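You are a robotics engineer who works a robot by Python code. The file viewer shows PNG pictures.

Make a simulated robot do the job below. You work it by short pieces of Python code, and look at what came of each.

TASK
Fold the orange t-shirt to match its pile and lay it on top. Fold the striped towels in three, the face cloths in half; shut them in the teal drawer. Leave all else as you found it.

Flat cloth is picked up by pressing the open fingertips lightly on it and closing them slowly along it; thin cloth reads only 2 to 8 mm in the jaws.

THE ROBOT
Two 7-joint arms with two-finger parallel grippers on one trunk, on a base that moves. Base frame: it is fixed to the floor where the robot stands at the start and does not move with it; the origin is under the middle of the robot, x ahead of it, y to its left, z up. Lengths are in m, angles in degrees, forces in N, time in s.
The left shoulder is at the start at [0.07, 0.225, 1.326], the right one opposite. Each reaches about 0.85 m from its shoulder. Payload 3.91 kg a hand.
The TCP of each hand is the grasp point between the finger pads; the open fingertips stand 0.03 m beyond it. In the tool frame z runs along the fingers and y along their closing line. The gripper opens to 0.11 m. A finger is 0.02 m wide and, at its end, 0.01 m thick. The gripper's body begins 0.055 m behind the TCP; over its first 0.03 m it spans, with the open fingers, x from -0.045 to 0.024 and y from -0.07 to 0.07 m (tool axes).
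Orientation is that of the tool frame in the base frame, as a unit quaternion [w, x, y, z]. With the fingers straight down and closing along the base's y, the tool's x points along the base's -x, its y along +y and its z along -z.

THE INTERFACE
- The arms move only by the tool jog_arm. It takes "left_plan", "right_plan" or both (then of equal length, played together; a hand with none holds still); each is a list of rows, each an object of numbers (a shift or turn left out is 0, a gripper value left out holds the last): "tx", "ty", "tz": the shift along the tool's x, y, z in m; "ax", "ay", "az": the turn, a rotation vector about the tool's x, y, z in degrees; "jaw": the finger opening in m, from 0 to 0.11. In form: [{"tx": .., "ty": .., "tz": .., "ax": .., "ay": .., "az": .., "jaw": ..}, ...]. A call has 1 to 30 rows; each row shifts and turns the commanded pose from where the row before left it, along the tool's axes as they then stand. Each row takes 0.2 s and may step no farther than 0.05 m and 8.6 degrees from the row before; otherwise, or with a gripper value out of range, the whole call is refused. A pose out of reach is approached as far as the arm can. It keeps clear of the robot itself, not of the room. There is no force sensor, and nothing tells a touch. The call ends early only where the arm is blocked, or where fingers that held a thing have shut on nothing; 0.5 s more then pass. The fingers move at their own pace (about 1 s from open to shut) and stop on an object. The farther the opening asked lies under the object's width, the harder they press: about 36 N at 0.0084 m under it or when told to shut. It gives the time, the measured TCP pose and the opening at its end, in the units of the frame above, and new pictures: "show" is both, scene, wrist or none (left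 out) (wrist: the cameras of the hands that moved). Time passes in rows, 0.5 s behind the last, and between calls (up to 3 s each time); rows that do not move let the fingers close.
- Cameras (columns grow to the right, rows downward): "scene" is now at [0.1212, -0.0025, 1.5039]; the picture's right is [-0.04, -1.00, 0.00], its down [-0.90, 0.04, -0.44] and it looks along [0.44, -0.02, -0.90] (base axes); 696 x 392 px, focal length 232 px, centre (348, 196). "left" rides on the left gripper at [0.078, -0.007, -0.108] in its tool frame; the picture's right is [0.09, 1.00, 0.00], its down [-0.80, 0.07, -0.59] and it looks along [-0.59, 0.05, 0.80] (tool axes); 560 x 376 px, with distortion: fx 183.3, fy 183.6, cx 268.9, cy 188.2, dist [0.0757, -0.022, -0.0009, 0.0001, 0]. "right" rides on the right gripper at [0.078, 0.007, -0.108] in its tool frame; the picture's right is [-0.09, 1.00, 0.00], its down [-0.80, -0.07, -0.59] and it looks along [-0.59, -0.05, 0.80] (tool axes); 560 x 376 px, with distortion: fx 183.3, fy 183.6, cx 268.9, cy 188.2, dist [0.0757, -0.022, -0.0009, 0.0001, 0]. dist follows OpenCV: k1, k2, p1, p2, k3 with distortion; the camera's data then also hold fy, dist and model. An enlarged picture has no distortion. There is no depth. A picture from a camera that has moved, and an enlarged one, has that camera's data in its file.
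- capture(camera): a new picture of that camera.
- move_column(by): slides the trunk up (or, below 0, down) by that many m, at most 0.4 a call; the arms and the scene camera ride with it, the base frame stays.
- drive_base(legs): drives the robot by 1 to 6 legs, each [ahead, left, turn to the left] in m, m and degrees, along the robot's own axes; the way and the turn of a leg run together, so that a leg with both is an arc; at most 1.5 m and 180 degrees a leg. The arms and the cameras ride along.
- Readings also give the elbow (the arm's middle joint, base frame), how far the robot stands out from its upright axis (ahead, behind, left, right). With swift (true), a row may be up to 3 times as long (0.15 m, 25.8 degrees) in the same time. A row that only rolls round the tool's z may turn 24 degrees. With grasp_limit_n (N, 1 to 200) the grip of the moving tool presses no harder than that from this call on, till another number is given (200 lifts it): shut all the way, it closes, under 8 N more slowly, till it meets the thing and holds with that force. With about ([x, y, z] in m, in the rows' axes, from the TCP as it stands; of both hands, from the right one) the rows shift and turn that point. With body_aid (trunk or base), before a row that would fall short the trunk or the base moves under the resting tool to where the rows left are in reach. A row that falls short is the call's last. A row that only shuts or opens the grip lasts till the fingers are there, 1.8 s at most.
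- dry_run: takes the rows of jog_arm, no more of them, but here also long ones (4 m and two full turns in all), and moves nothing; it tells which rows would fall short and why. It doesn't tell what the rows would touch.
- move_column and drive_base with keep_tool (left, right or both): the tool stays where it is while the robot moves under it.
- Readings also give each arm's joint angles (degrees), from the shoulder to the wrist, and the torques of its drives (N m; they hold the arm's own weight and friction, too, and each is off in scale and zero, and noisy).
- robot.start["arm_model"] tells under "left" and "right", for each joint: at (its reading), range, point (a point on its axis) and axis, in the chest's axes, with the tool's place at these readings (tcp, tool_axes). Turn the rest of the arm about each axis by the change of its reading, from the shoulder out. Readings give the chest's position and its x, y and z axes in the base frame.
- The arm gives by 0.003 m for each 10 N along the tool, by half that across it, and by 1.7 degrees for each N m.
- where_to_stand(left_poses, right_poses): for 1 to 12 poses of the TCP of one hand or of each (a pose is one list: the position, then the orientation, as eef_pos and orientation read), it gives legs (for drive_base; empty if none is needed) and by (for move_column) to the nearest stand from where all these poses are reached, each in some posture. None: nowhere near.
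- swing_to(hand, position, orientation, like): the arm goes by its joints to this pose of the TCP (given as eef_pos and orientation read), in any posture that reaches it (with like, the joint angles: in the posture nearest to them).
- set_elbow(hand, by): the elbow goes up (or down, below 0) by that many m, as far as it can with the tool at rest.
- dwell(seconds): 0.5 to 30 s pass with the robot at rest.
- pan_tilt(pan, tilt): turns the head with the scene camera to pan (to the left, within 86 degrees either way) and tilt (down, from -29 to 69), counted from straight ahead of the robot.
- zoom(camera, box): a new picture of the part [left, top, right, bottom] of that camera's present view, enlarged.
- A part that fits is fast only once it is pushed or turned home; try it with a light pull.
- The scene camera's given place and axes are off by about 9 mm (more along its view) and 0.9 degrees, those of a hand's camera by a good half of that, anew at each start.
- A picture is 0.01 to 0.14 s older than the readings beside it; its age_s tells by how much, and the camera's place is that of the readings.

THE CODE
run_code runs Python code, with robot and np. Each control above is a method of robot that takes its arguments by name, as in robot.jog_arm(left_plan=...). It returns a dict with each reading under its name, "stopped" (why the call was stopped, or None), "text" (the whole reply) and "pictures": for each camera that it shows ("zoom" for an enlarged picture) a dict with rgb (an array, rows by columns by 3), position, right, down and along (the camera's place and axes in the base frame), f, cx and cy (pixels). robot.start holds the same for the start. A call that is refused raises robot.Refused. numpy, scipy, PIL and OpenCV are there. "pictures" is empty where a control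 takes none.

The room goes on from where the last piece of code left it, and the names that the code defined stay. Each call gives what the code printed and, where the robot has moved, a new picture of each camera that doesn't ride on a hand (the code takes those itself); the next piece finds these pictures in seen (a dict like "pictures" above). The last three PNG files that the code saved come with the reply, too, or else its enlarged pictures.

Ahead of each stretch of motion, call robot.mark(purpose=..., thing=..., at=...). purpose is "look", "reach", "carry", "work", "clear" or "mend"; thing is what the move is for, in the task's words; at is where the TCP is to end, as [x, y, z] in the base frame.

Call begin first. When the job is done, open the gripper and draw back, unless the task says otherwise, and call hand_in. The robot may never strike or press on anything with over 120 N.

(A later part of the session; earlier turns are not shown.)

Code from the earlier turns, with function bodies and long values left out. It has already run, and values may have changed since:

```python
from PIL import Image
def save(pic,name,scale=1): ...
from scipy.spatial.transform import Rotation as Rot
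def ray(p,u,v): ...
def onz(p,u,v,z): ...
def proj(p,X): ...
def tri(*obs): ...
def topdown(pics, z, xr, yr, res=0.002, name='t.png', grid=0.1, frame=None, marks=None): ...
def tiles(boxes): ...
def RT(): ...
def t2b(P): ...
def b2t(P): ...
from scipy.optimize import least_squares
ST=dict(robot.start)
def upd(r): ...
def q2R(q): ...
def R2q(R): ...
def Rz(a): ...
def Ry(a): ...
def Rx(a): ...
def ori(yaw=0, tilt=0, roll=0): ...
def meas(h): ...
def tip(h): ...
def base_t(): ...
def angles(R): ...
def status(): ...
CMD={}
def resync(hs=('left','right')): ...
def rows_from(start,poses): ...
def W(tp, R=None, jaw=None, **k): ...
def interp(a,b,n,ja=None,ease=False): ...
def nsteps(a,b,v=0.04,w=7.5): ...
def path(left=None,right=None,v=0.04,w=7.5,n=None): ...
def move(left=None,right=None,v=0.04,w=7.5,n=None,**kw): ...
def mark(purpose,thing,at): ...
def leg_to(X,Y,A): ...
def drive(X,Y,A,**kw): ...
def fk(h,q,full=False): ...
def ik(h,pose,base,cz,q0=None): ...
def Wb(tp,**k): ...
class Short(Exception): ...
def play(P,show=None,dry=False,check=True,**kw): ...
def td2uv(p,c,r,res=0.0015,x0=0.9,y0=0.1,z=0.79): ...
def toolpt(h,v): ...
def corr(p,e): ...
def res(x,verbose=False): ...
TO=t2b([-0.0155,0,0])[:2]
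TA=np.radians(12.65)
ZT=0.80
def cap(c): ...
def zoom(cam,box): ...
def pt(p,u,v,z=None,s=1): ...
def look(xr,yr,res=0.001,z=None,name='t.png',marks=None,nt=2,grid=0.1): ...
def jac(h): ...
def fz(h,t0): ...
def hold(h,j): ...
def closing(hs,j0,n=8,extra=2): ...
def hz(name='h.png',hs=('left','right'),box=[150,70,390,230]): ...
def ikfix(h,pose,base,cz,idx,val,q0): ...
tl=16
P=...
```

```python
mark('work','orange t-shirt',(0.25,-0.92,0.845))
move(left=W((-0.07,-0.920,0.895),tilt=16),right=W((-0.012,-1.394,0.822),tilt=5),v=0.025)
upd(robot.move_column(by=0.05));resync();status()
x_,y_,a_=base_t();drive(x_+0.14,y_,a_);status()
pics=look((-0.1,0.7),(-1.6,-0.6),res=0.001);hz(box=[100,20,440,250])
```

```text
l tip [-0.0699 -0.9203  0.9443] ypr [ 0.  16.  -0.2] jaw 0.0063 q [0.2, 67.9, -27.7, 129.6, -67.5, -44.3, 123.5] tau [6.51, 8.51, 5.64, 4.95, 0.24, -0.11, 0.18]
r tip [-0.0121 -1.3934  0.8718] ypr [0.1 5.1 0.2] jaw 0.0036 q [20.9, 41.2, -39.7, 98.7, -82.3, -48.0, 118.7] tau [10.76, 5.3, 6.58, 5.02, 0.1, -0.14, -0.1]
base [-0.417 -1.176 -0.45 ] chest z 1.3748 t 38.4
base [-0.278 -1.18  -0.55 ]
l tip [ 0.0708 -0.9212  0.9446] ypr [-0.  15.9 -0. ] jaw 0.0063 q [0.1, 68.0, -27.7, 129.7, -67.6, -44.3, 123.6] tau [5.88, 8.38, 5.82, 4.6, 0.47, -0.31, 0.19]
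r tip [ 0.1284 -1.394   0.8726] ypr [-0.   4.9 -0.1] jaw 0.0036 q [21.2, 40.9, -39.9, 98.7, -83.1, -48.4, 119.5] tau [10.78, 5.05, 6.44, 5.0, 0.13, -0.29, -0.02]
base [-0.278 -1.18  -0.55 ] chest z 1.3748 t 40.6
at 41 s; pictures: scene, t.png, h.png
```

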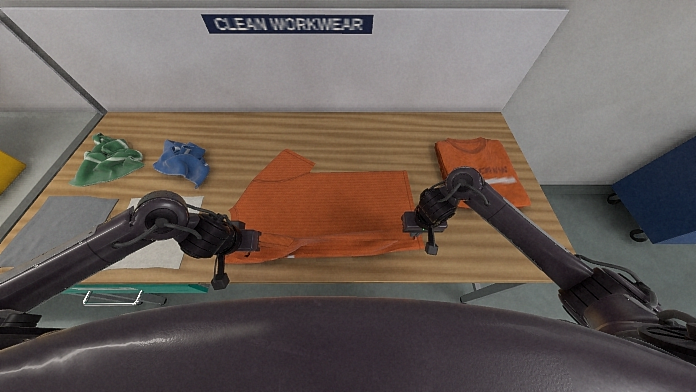

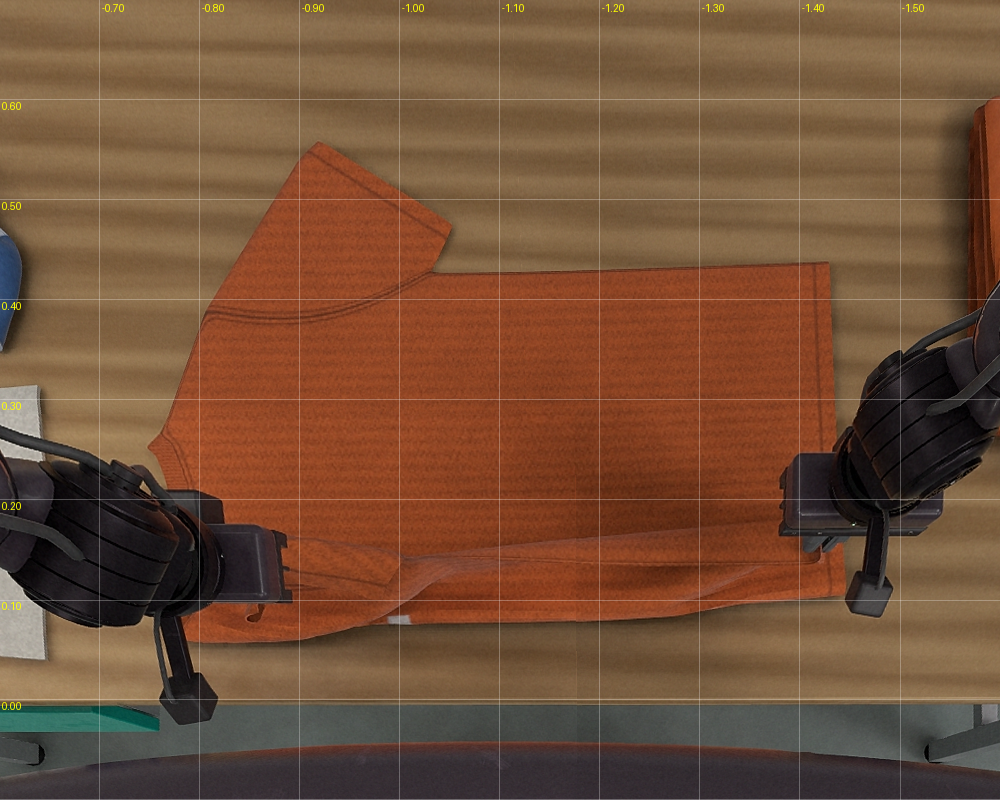

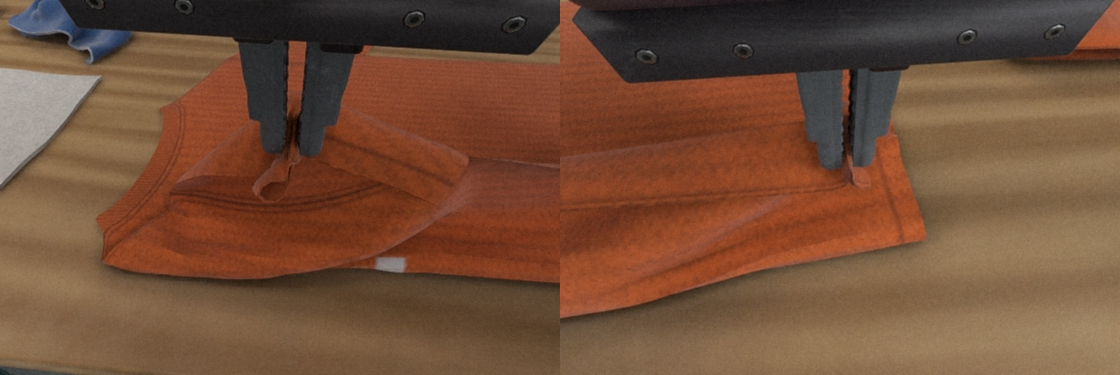

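```python
for cz in(1.375,1.44):
  for h,p in(('right',(0.03,-1.394,0.865)),('right',(0.11,-1.394,0.82)),('left',(0.03,-0.92,0.94)),('left',(0.2,-0.92,0.82))):
    for tl in(0,-15,-30,-45):
        print(cz,h,p,tl,ik(h,W(p,tilt=tl),base_t(),cz,ST[h+'_joint angles']))
z=zoom('scene',[210,215,450,285]);save(z,'z.png',2)
```

```text
1.375 right (0.03, -1.394, 0.865) 0 (array([ 14.,  50., -46., 112., -82., -46., 129.]), 0.0, 0.0, array([-0.145, -1.625,  1.179]))
1.375 right (0.03, -1.394, 0.865) -15 (array([ 47.,  48., -80., 100., -82., -20., 138.]), 0.0, 0.0, array([-0.05 , -1.618,  1.233]))
1.375 right (0.03, -1.394, 0.865) -30 (array([  63.,   38., -101.,   85.,  -82.,    3.,  136.]), 0.0, 0.0, array([ 0.01 , -1.579,  1.261]))
1.375 right (0.03, -1.394, 0.865) -45 (array([  71.,   22., -122.,   65.,  -82.,   31.,  127.]), 0.0, 0.0, array([ 0.057, -1.506,  1.274]))
1.375 right (0.11, -1.394, 0.82) 0 (array([ 20.,  38., -43.,  89., -76., -47., 112.]), 0.0, 0.0, array([-0.113, -1.582,  1.151]))
1.375 right (0.11, -1.394, 0.82) -15 (array([ 46.,  35., -73.,  73., -82., -22., 122.]), 0.0, 0.0, array([-0.022, -1.565,  1.201]))
1.375 right (0.11, -1.394, 0.82) -30 (array([  62.,   21., -104.,   50.,  -82.,   10.,  119.]), 0.0, 0.0, array([ 0.044, -1.496,  1.238]))
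1.375 right (0.11, -1.394, 0.82) -45 (array([  65.,    0., -145.,   27.,  -80.,   56.,  113.]), 0.015, 2.9, array([ 0.056, -1.399,  1.232]))
1.375 left (0.03, -0.92, 0.94) 0 (array([ 29.,  68., -54., 125., -82., -29., 138.]), 0.0, 0.0, array([-0.13 , -0.684,  1.27 ]))
1.375 left (0.03, -0.92, 0.94) -15 (array([ 66.,  62., -93., 113., -82.,  -8., 142.]), 0.0, 0.0, array([-0.056, -0.702,  1.311]))
1.375 left (0.03, -0.92, 0.94) -30 (array([  81.,   50., -112.,   99.,  -82.,   12.,  138.]), 0.0, 0.0, array([ 0.002, -0.74 ,  1.335]))
1.375 left (0.03, -0.92, 0.94) -45 (array([  86.,   34., -129.,   82.,  -82.,   35.,  130.]), 0.0, 0.0, array([ 0.054, -0.803,  1.345]))
1.375 left (0.2, -0.92, 0.82) 0 (array([ 30.,  35., -41.,  69., -74., -43.,  98.]), 0.0, 0.0, array([-0.06 , -0.796,  1.165]))
1.375 left (0.2, -0.92, 0.82) -15 (array([ 53.,  26., -68.,  42., -82., -21., 101.]), 0.0, 0.0, array([ 0.023, -0.843,  1.213]))
1.375 left (0.2, -0.92, 0.82) -30 (array([  67.,    5., -145.,   22.,  -69.,   52.,  115.]), 0.0116, 2.1, array([ 0.067, -0.945,  1.244]))
1.375 left (0.2, -0.92, 0.82) -45 (array([  68.,    5., -145.,   25.,  -76.,   55.,  111.]), 0.0541, 10.3, array([ 0.068, -0.943,  1.248]))
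1.44 right (0.03, -1.394, 0.865) 0 (array([  9.,  46., -46., 101., -66., -49., 112.]), 0.0, 0.0, array([-0.163, -1.612,  1.226]))
1.44 right (0.03, -1.394, 0.865) -15 (array([ 28.,  41., -61.,  86., -82., -33., 124.]), 0.0, 0.0, array([-0.087, -1.589,  1.235]))
1.44 right (0.03, -1.394, 0.865) -30 (array([ 51.,  32., -91.,  69., -82.,  -5., 126.]), 0.0, 0.0, array([-0.005, -1.552,  1.273]))
1.44 right (0.03, -1.394, 0.865) -45 (array([  60.,   12., -123.,   42.,  -82.,   32.,  117.]), 0.0, 0.0, array([ 0.045, -1.454,  1.285]))
1.44 right (0.11, -1.394, 0.82) 0 (array([ 20.,  36., -51.,  79., -60., -45.,  99.]), 0.0, 0.0, array([-0.111, -1.571,  1.208]))
1.44 right (0.11, -1.394, 0.82) -15 (array([ 30.,  24., -47.,  56., -79., -43., 100.]), 0.0, 0.0, array([-0.057, -1.518,  1.205]))
1.44 right (0.11, -1.394, 0.82) -30 (array([  55.,    4., -118.,   19.,  -75.,   25.,  109.]), 0.0, 0.0, array([ 0.034, -1.411,  1.262]))
1.44 right (0.11, -1.394, 0.82) -45 (array([  58.,    0., -145.,   23.,  -70.,   54.,  119.]), 0.0333, 6.2, array([ 0.039, -1.397,  1.269]))
1.44 left (0.03, -0.92, 0.94) 0 (array([  5.,  57., -35., 114., -79., -41., 123.]), 0.0, 0.0, array([-0.168, -0.711,  1.27 ]))
1.44 left (0.03, -0.92, 0.94) -15 (array([ 44.,  57., -75., 103., -82., -18., 133.]), 0.0, 0.0, array([-0.073, -0.716,  1.314]))
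1.44 left (0.03, -0.92, 0.94) -30 (array([  65.,   46., -102.,   87.,  -82.,    4.,  131.]), 0.0, 0.0, array([-0.003, -0.754,  1.343]))
1.44 left (0.03, -0.92, 0.94) -45 (array([  74.,   29., -124.,   68.,  -82.,   30.,  124.]), 0.0, 0.0, array([ 0.053, -0.826,  1.354]))
1.44 left (0.2, -0.92, 0.82) 0 (array([ 30.,  30., -45.,  57., -61., -40.,  85.]), 0.0, 0.0, array([-0.058, -0.817,  1.217]))
1.44 left (0.2, -0.92, 0.82) -15 (array([ 38.,  15., -21.,  25., -63., -61.,  62.]), 0.0, 0.0, array([-0.006, -0.89 ,  1.224]))
1.44 left (0.2, -0.92, 0.82) -30 (array([ 46.,   3.,   1.,   7.,  -0., -82.,  -3.]), 0.0068, 0.8, array([ 0.026, -0.94 ,  1.247]))
1.44 left (0.2, -0.92, 0.82) -45 (array([  62.,    5., -145.,   21.,  -67.,   53.,  117.]), 0.071, 13.0, array([ 0.053, -0.945,  1.284]))
at 41 s; pictures: z.png
```

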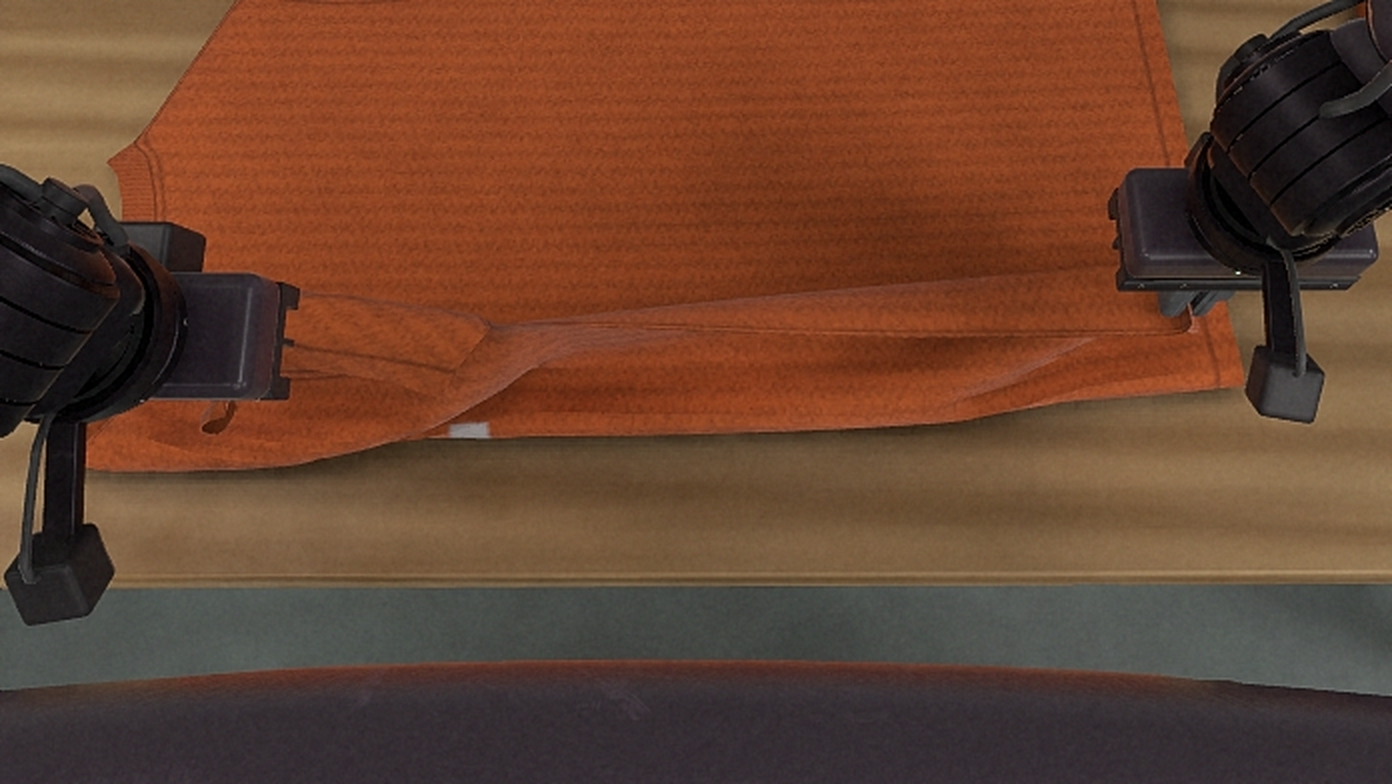

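```python
mark('work','orange t-shirt',(0.05,-1.394,0.89))
move(left=W((0.045,-0.920,0.955),tilt=-28),right=W((0.052,-1.394,0.868),tilt=-40),v=0.025,w=6)
status()
pics=look((-0.1,0.7),(-1.6,-0.6),res=0.001);hz(box=[60,0,480,280])
```

```text
l tip [ 0.0438 -0.9197  0.955 ] ypr [ -0.2 -28.   -0.2] jaw 0.0063 q [82.1, 51.6, -109.6, 101.0, -83.5, 11.5, 138.5] tau [13.0, 1.58, 6.71, 1.02, -0.77, 0.25, 0.16]
r tip [ 0.0517 -1.394   0.8681] ypr [ -0.1 -39.7   0. ] jaw 0.0036 q [70.5, 25.9, -114.3, 67.1, -83.4, 22.1, 128.1] tau [16.3, 1.07, 5.69, -0.14, -1.11, 0.22, -0.12]
base [-0.278 -1.18  -0.55 ] chest z 1.3757 t 43.4
at 44 s; pictures: scene, t.png, h.png
```

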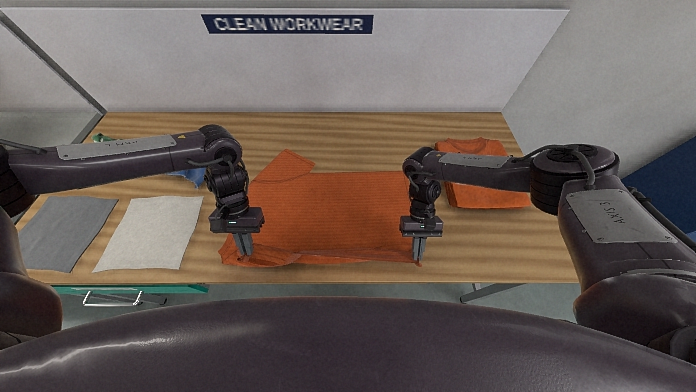

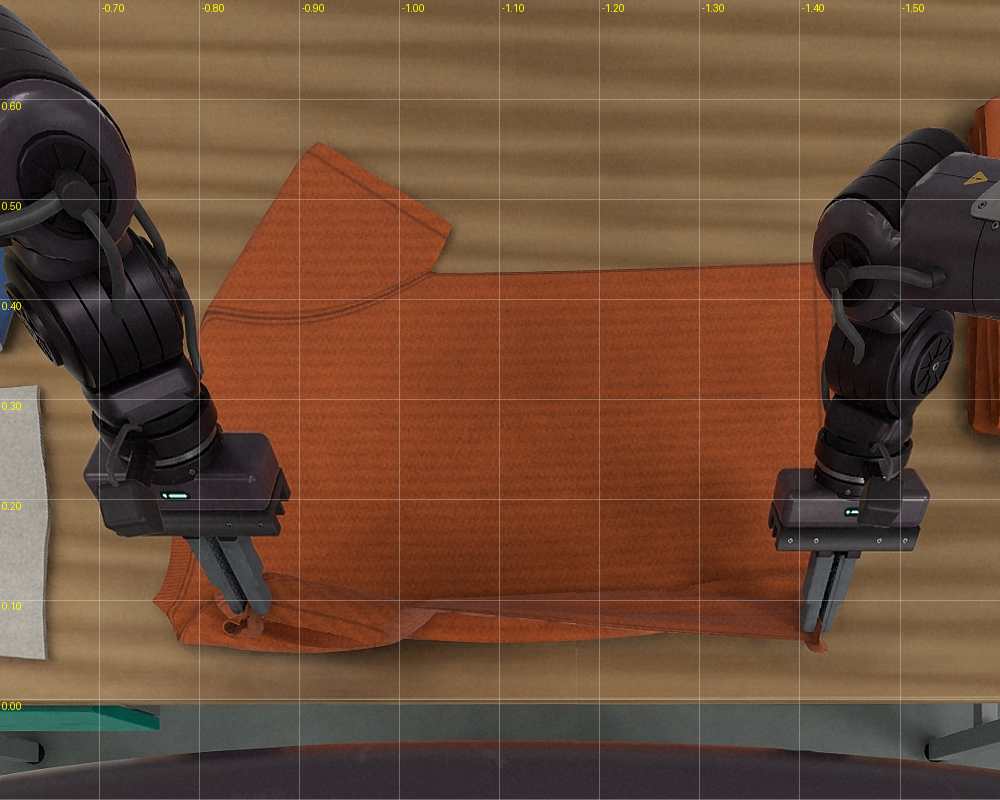

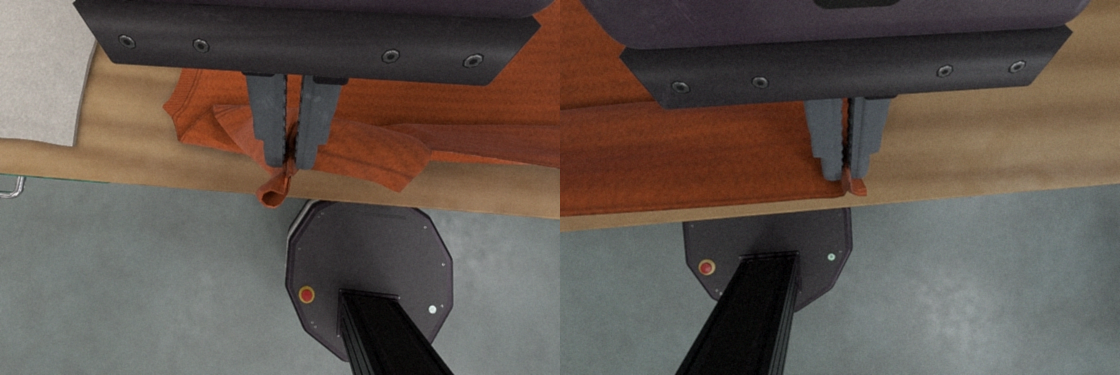

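```python
zl=zoom('left',[60,0,480,280]);zr=zoom('right',[60,0,480,280]);H,Wd=zl['rgb'].shape[:2]
def fl(u,v): return (Wd-1-u,H-1-v)
bx,by,ba=base_t()
for nm,a,b in(('colL',(340,290),(740-560,257)),('colR',(399,297),(797-560,253)),('estop',(307,294),(707-560,267))):
    X,e=tri((zl,*fl(*a)),(zr,*fl(*b)));print(nm,b2t(X)-[bx,by,0],e)
mark('work','orange t-shirt',(0.2,-0.92,0.845))
drive(bx+0.10,by,ba,keep_tool='both');status()
P=path(left=[W((0.07,-0.920,0.925),tilt=-34),W((0.15,-0.920,0.88),tilt=-36),W((0.20,-0.920,0.835),tilt=-36)],
       right=[W((0.05,-1.394,0.85),tilt=-42),W((0.075,-1.394,0.838),tilt=-42),W((0.10,-1.394,0.825),tilt=-42)],v=0.022)
play(P,dry=True)
```

```text
colL [-0.0495  0.0828  0.265 ] [0.0008, 0.0008]
colR [-0.0482 -0.0879  0.2757] [0.0004, 0.0004]
estop [-0.07    0.1812  0.2649] [0.0012, 0.0012]
base [-0.179 -1.178 -0.45 ]
l tip [ 0.0443 -0.9197  0.9549] ypr [ -0.2 -28.   -0.2] jaw 0.0063 q [79.2, 63.2, -111.9, 121.0, -80.0, 3.3, 147.2] tau [10.2, 1.03, 5.49, 2.26, -0.63, 0.5, 0.1]
r tip [ 0.0509 -1.3943  0.868 ] ypr [ -0.1 -39.7   0. ] jaw 0.0036 q [66.9, 39.1, -113.1, 92.4, -77.3, 11.9, 141.6] tau [13.13, 1.27, 5.55, 1.62, -0.99, 0.45, -0.12]
base [-0.179 -1.178 -0.45 ] chest z 1.3757 t 47.1
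11 rows: every row is in reach
at 47 s; pictures: scene, 106_zoom.png, 107_zoom.png
```

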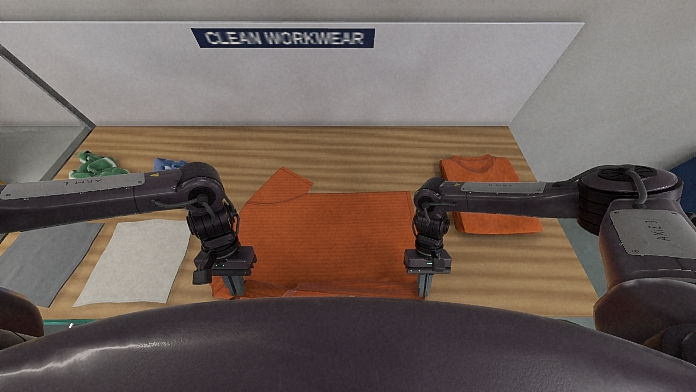

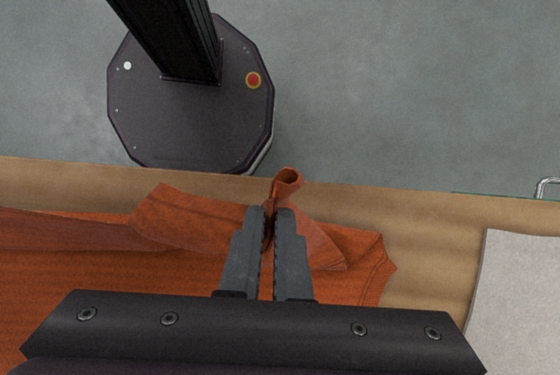

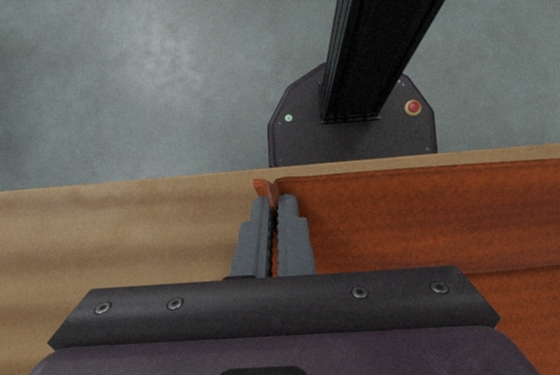

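```python
play(P);status()
def hview(name='hv.png',xr=(-0.05,0.35),yr=(-1.55,-0.65),z=None,hs=('left','right'),res=0.001):
    z=ZT+0.006 if z is None else z
    ims=[]
    for h in hs:
        topdown([cap(h)],z,xr,yr,res=res,frame=(TO,TA),name='_.png');ims.append(np.array(Image.open('_.png')))
    import os;os.remove('_.png')
    Image.fromarray(np.vstack(ims)).save(name)
hview();hz(box=[60,0,480,280])
z=zoom('scene',[200,220,450,305]);save(z,'z.png',2)
```

```text
l tip [ 0.2007 -0.9206  0.8357] ypr [ -0.1 -36.   -0.2] jaw 0.0063 q [71.4, 22.5, -125.3, 53.1, -76.1, 30.2, 119.8] tau [16.24, 1.75, 2.98, -1.22, -1.07, 0.24, 0.18]
r tip [ 0.1003 -1.3937  0.8253] ypr [ -0.  -42.    0.2] jaw 0.0036 q [68.2, 25.2, -123.2, 70.7, -73.0, 24.7, 133.4] tau [15.43, 1.45, 4.52, 0.49, -0.98, 0.09, -0.01]
base [-0.179 -1.178 -0.45 ] chest z 1.3755 t 50.8
at 51 s; pictures: scene, hv.png, h.png, z.png
```

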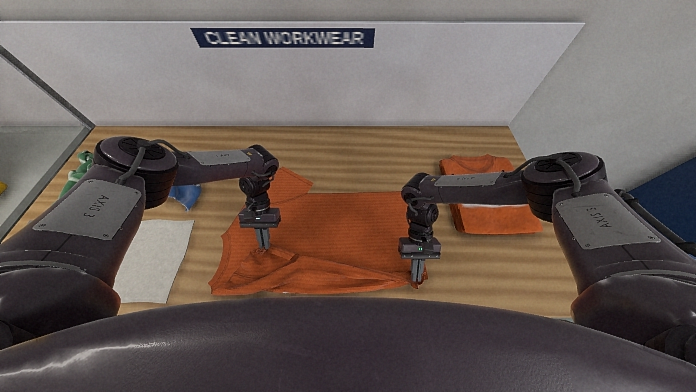

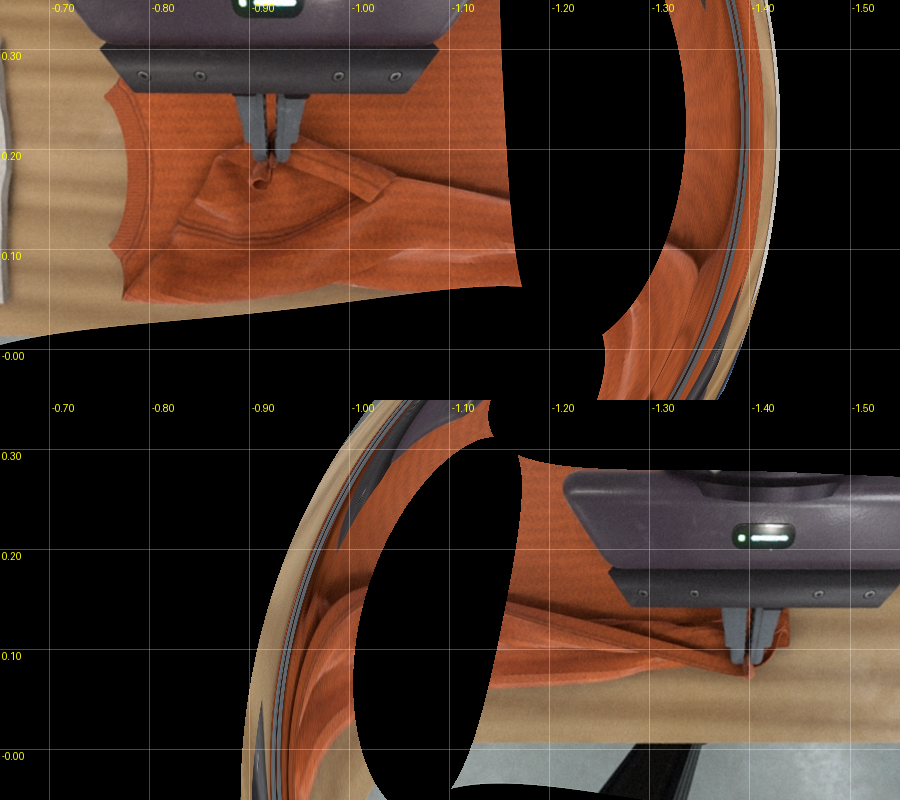

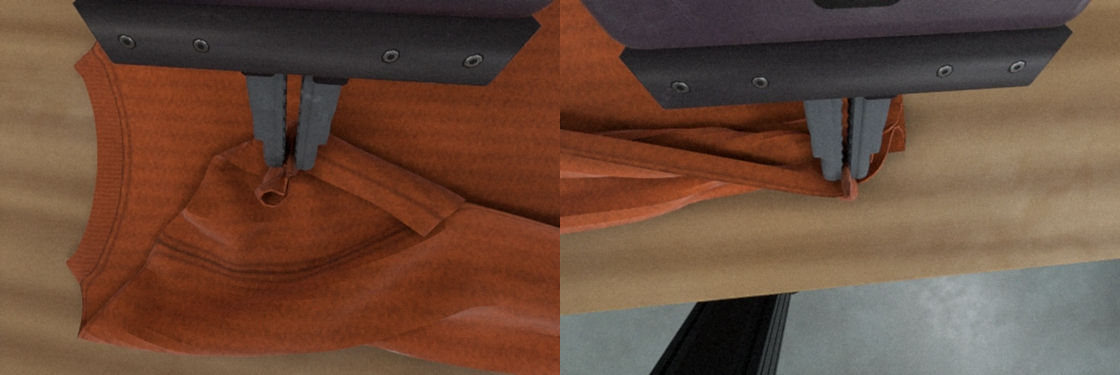

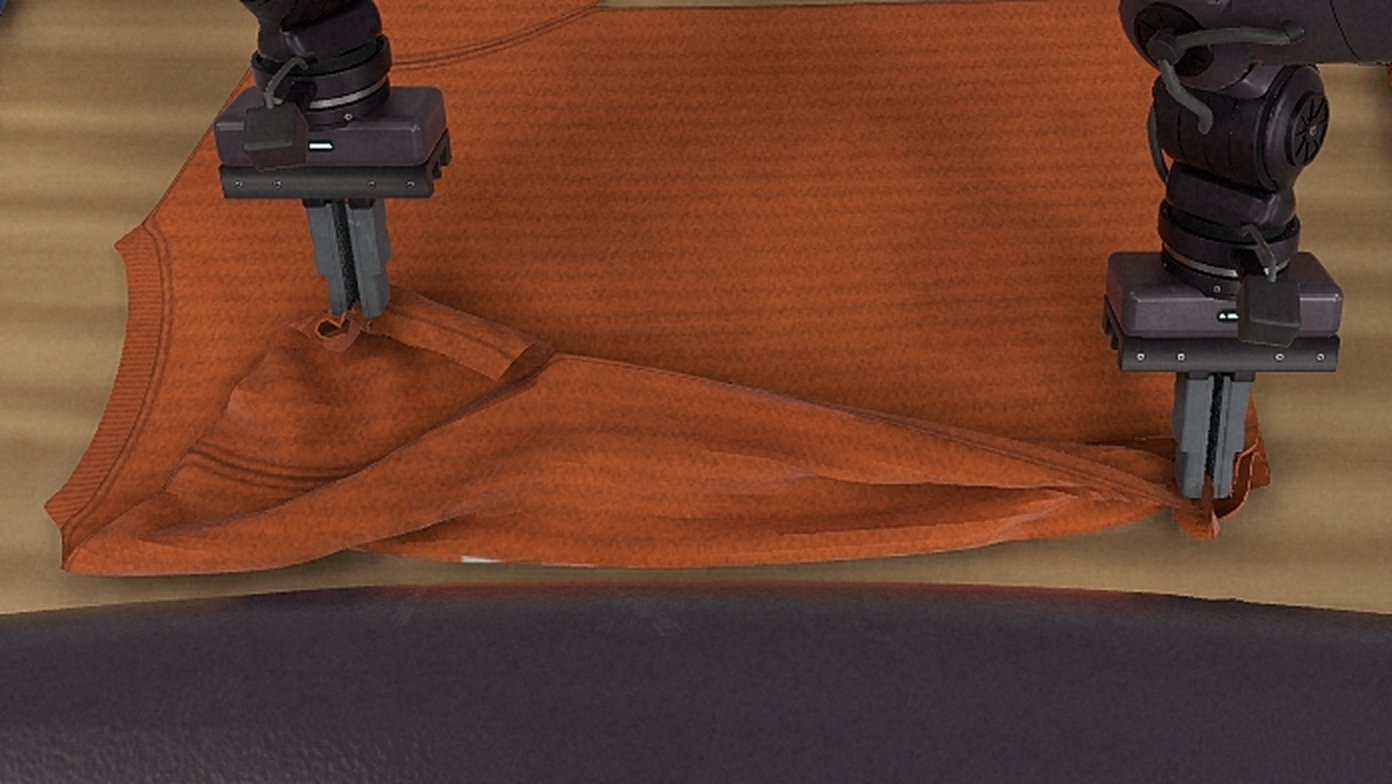

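```python
for tl in(-60,-70,-80):
    print(tl,ik('right',W((0.02,-1.394,0.875),tilt=tl),base_t(),1.375,ST['right_joint angles']),ik('right',W((0.12,-1.394,0.85),tilt=tl),base_t(),1.375,ST['right_joint angles']))
    P=path(right=[W((0.04,-1.394,0.86),tilt=-50),W((-0.005,-1.394,0.862),tilt=tl),W((0.05,-1.394,0.88),tilt=tl),W((0.115,-1.394,0.848),tilt=tl)],v=0.022,w=6)
    play(P,dry=True)
```

```text
-60 (array([  67.,   24., -127.,   74.,  -82.,   37.,  131.]), 0.0, 0.0, array([ 0.144, -1.515,  1.258])) (array([  68.,    6., -145.,   47.,  -82.,   59.,  117.]), 0.0136, 3.2, array([ 0.163, -1.426,  1.249]))
12 rows: right hand would fall short: row 11, 12 (row 11: joint 3, 5 at its end (1 is at the shoulder); short by 0.007 m and 0.0 degrees; the last pose is in reach with the trunk moved by -0.1 m; with body_aid the robot looks for a place from which the rows are in reach)
-70 (array([  67.,   10., -145.,   61.,  -82.,   60.,  121.]), 0.0015, 0.4, array([ 0.159, -1.446,  1.246])) (array([  68.,    7., -145.,   50.,  -82.,   61.,  118.]), 0.0398, 9.5, array([ 0.163, -1.432,  1.25 ]))
14 rows: right hand would fall short: row 9, 10, 11, 12, 13, 14 (row 9: joint 3, 5 at its end (1 is at the shoulder); short by 0.008 m and 0.0 degrees; no clear posture reaches the last pose from here; it does with the base 0.1 m ahead and 0.0 to the left and the trunk moved by -0.15; it does with the tool turned by [3.0, -15.0, 0.0] degrees about the base axes; with body_aid the robot looks for a place from which the rows are in reach)
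-80 (array([  66.,   11., -145.,   63.,  -82.,   62.,  122.]), 0.0271, 6.7, array([ 0.156, -1.449,  1.241])) (array([  68.,    8., -145.,   54.,  -82.,   63.,  119.]), 0.0659, 15.7, array([ 0.162, -1.436,  1.248]))
15 rows: right hand would fall short: row 7, 8, 9, 10, 11, 12, 13, 14, 15 (row 7: joint 3, 5 at its end (1 is at the shoulder); short by 0.003 m and 3.0 degrees; no clear posture reaches the last pose from here; it does with the base 0.0 m ahead and -0.1 to the left and the trunk moved by -0.3; it does with the tool turned by [8.0, -20.0, -21.0] degrees about the base axes; with body_aid the robot looks for a place from which the rows are in reach)
at 51 s; pictures: scene
```

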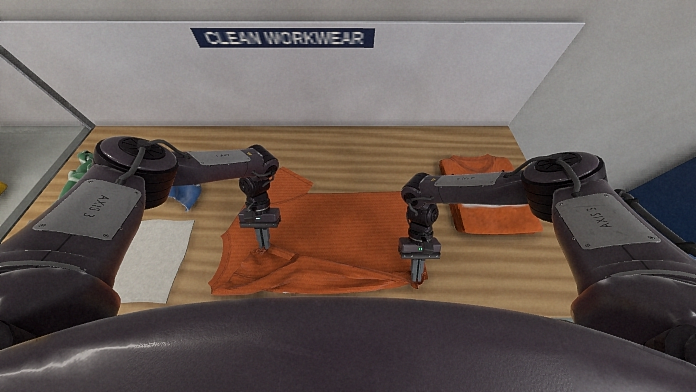

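```python
mark('mend','orange t-shirt',(0.06,-1.394,0.895))
move(right=[W((0.04,-1.396,0.85),tilt=-50),W((-0.022,-1.398,0.845),tilt=-58),W((0.005,-1.398,0.87),tilt=-59),W((0.035,-1.398,0.88),tilt=-59)],v=0.02,w=6)
status()
def proj_ok(p,P):
    c=(P-p['position']);z=c@p['along'];r=np.hypot(c@p['right'],c@p['down']);return (z>0.01)&(r<1.9*z)
import inspect
_proj=proj
def proj(p,X):
    uv=_proj(p,X)
    if p.get('dist') is not None: uv[~proj_ok(p,np.atleast_2d(X))]=-1e4
    return uv
hview();hz(box=[60,0,480,280])
z=zoom('scene',[200,220,450,305]);save(z,'z.png',2)
```

```text
l tip [ 0.2003 -0.9207  0.8355] ypr [ -0.2 -36.1  -0.4] jaw 0.0066 q [71.5, 22.6, -125.3, 53.2, -76.2, 30.2, 119.8] tau [17.35, 2.36, 3.18, -1.54, -1.16, -0.2, 0.22]
r tip [ 0.0357 -1.3975  0.8805] ypr [ -0.3 -59.   -0.2] jaw 0.004 q [73.1, 22.4, -133.8, 76.5, -76.4, 42.3, 133.8] tau [15.07, 1.57, 3.48, 0.87, -1.51, 0.23, -0.05]
base [-0.179 -1.178 -0.45 ] chest z 1.375 t 53.7
at 54 s; pictures: scene, hv.png, h.png, z.png
```

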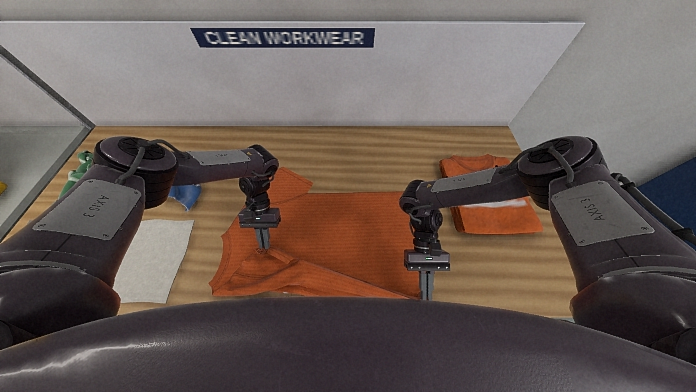

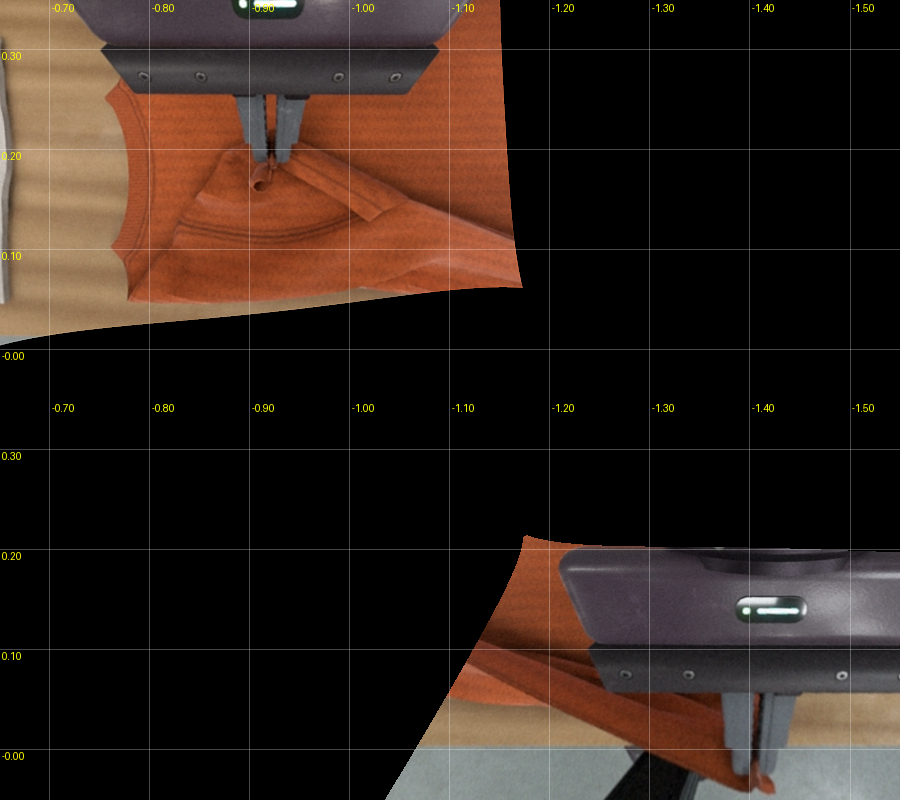

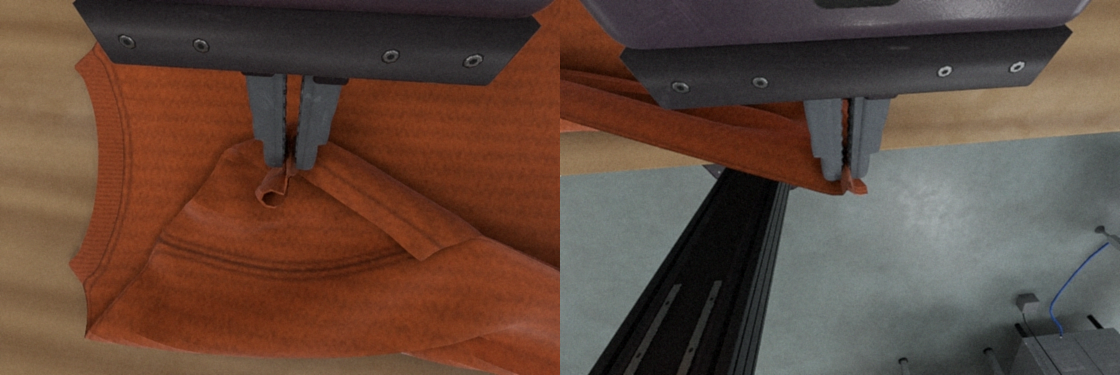

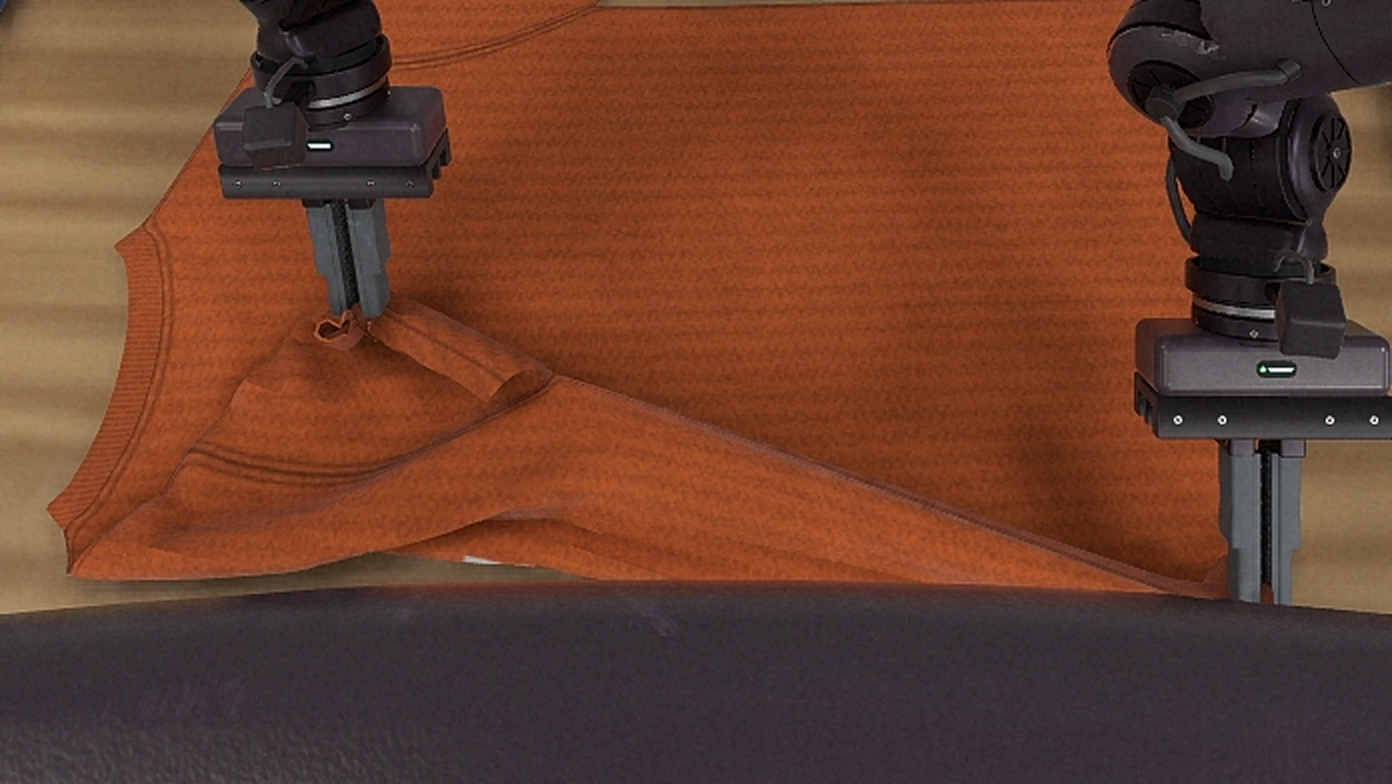

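```python
mark('work','orange t-shirt',(0.13,-1.398,0.86))
move(right=[W((0.068,-1.398,0.866),tilt=-58),W((0.10,-1.398,0.842),tilt=-54)],v=0.014,w=6)
status()
hview();hz(box=[60,0,480,280])
z=zoom('scene',[200,220,450,305]);save(z,'z.png',2)
```

```text
l tip [ 0.2006 -0.92    0.8356] ypr [ -0.1 -36.1  -0.1] jaw 0.0063 q [71.5, 22.6, -125.3, 53.2, -76.2, 30.1, 119.9] tau [16.82, 1.55, 3.54, -0.9, -1.01, 0.15, 0.16]
r tip [ 0.1006 -1.3969  0.8417] ypr [  0.2 -54.1   0.1] jaw 0.0036 q [69.5, 11.4, -139.3, 55.1, -76.8, 49.2, 124.2] tau [16.96, 0.69, 2.66, -1.59, -1.3, 0.38, -0.12]
base [-0.179 -1.178 -0.45 ] chest z 1.3751 t 55.7
at 56 s; pictures: scene, hv.png, h.png, z.png
```

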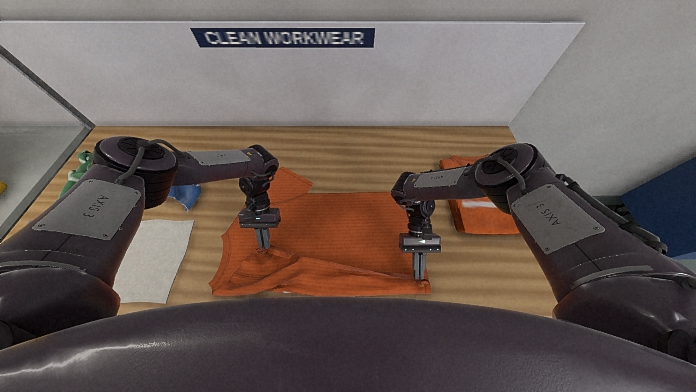

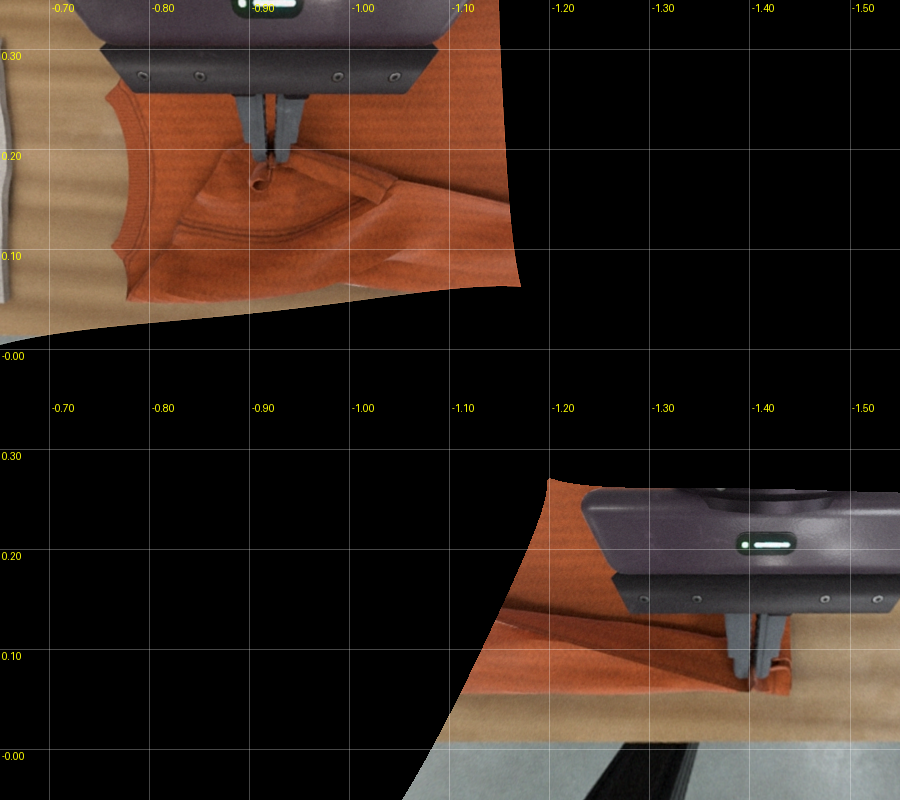

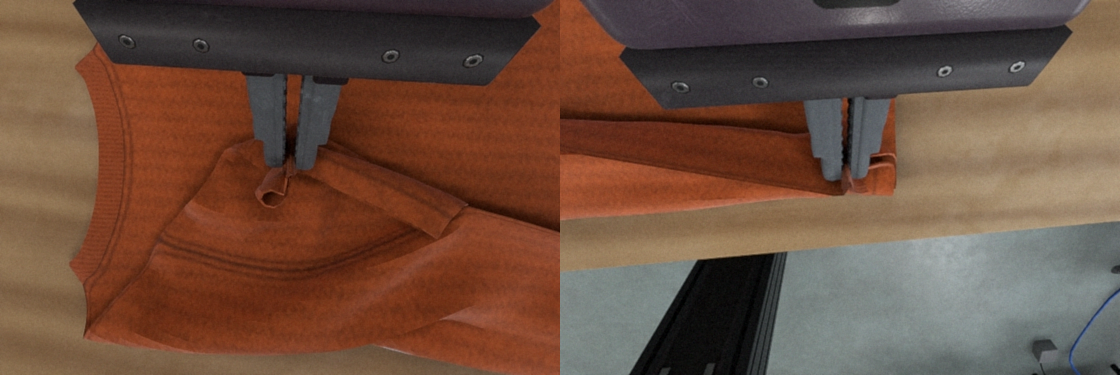

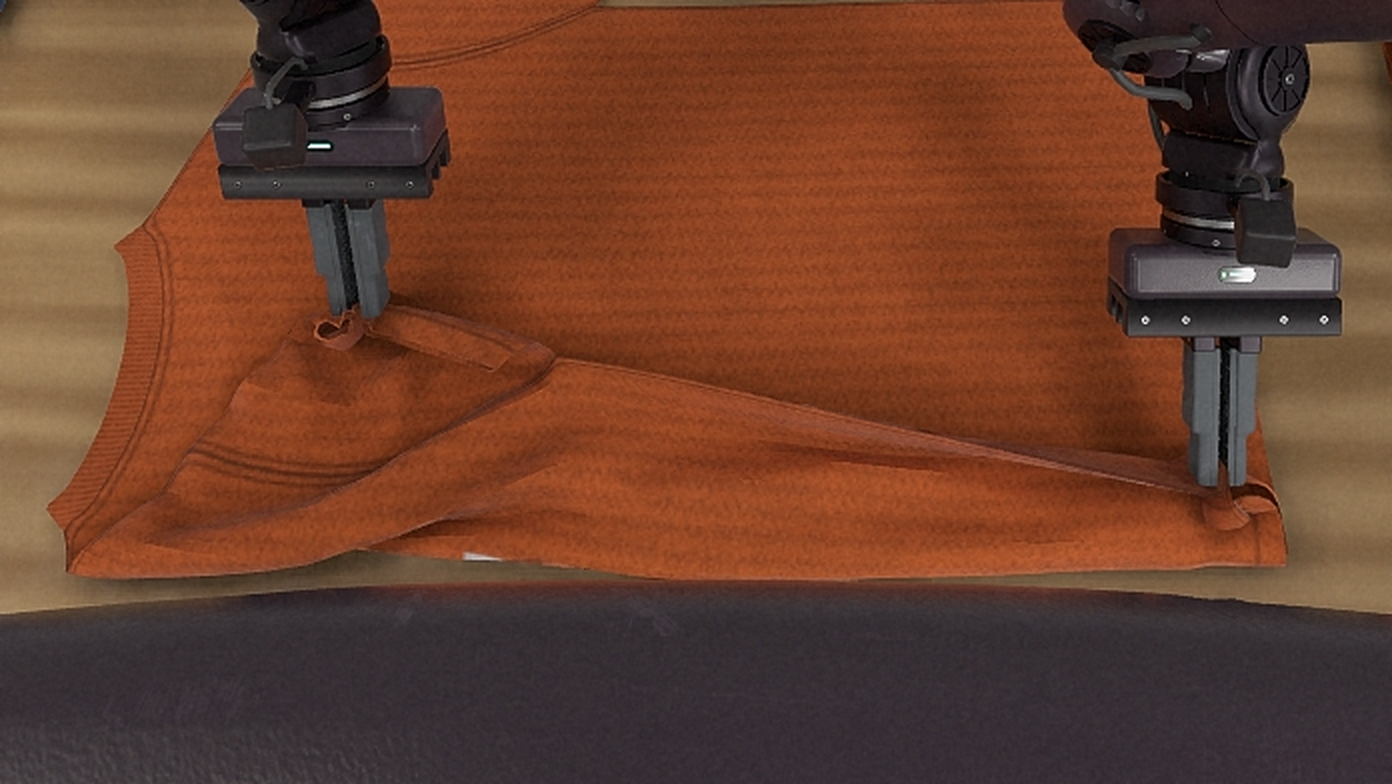

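```python
move(left=W((0.215,-0.920,0.830),tilt=-36),right=W((0.122,-1.398,0.830),tilt=-50),v=0.012)
mark('clear','orange t-shirt',(0.25,-0.92,0.91))
play({h:[hold(h,0.035)] for h in('left','right')},check=False)
move(left=[W((0.245,-0.920,0.835),tilt=-30),W((0.28,-0.925,0.88),tilt=-10)],right=[W((0.152,-1.398,0.833),tilt=-43),W((0.19,-1.398,0.88),tilt=-22)],v=0.02)
status()
pics=look((0,0.7),(-1.6,-0.6),res=0.001)
z=zoom('scene',[200,220,450,305]);save(z,'z.png',2)
```

```text
l tip [ 0.2797 -0.9253  0.8817] ypr [ 0.  -9.9  0.1] jaw 0.0353 q [82.4, 39.7, -118.3, 81.2, -63.5, 5.6, 133.3] tau [15.41, 0.97, 6.75, 0.04, -0.37, 0.25, 0.13]
r tip [ 0.1893 -1.3983  0.8814] ypr [ -0.  -22.   -0.1] jaw 0.0347 q [83.4, 34.6, -123.5, 88.3, -65.9, 12.8, 142.2] tau [15.64, 0.26, 6.27, 0.08, -0.61, 0.34, -0.08]
base [-0.179 -1.178 -0.45 ] chest z 1.3748 t 60.5
at 61 s; pictures: scene, t.png, z.png
```

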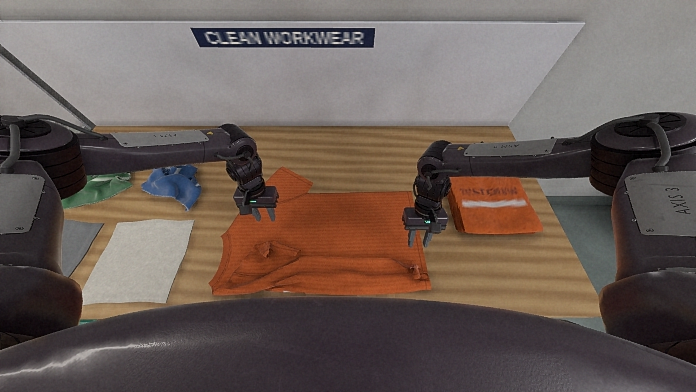

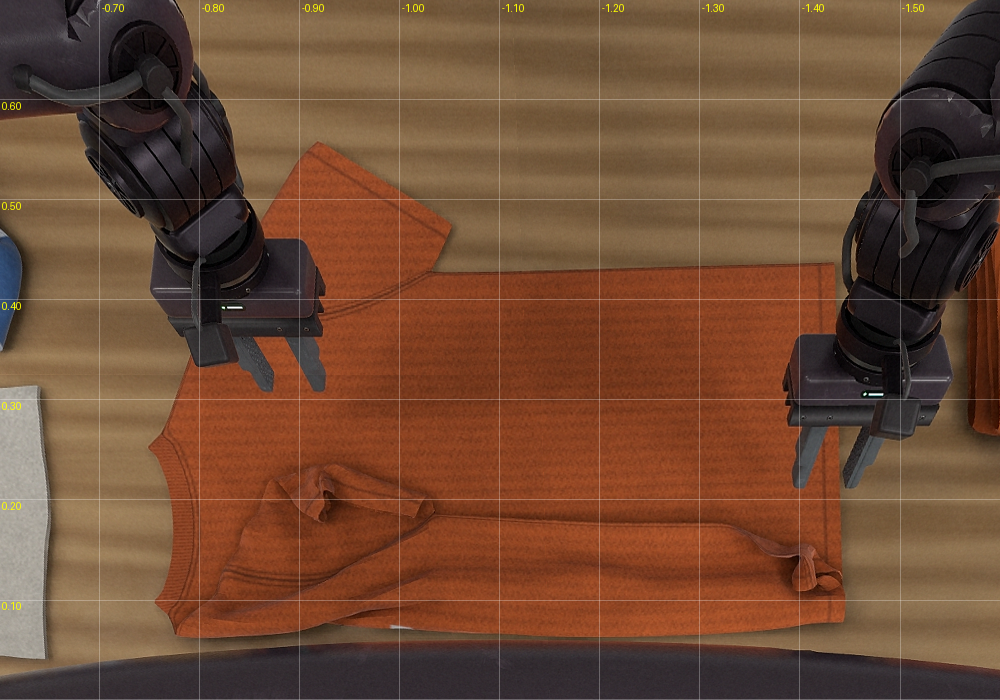

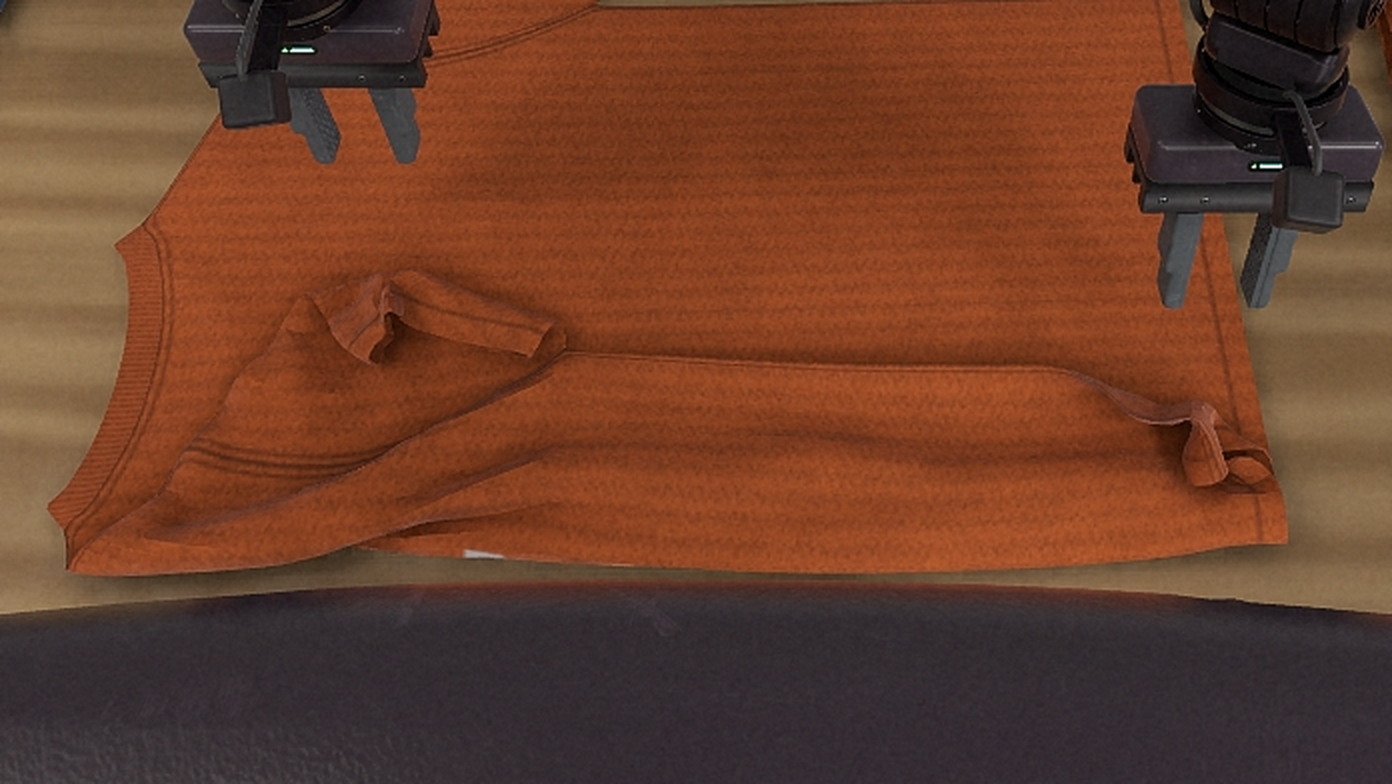

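```python
ZL=zoom('left',[170,0,400,150]);ZR=zoom('right',[170,0,400,150])
Image.fromarray(np.hstack([ZL['rgb'][::-1,::-1],ZR['rgb'][::-1,::-1]])).save('h.png')
ZS1=zoom('scene',[392,256,444,298]);save(ZS1,'z1.png')
ZS2=zoom('scene',[235,232,305,275]);save(ZS2,'z2.png')
```

```text
at 61 s; pictures: h.png, z1.png, z2.png
```

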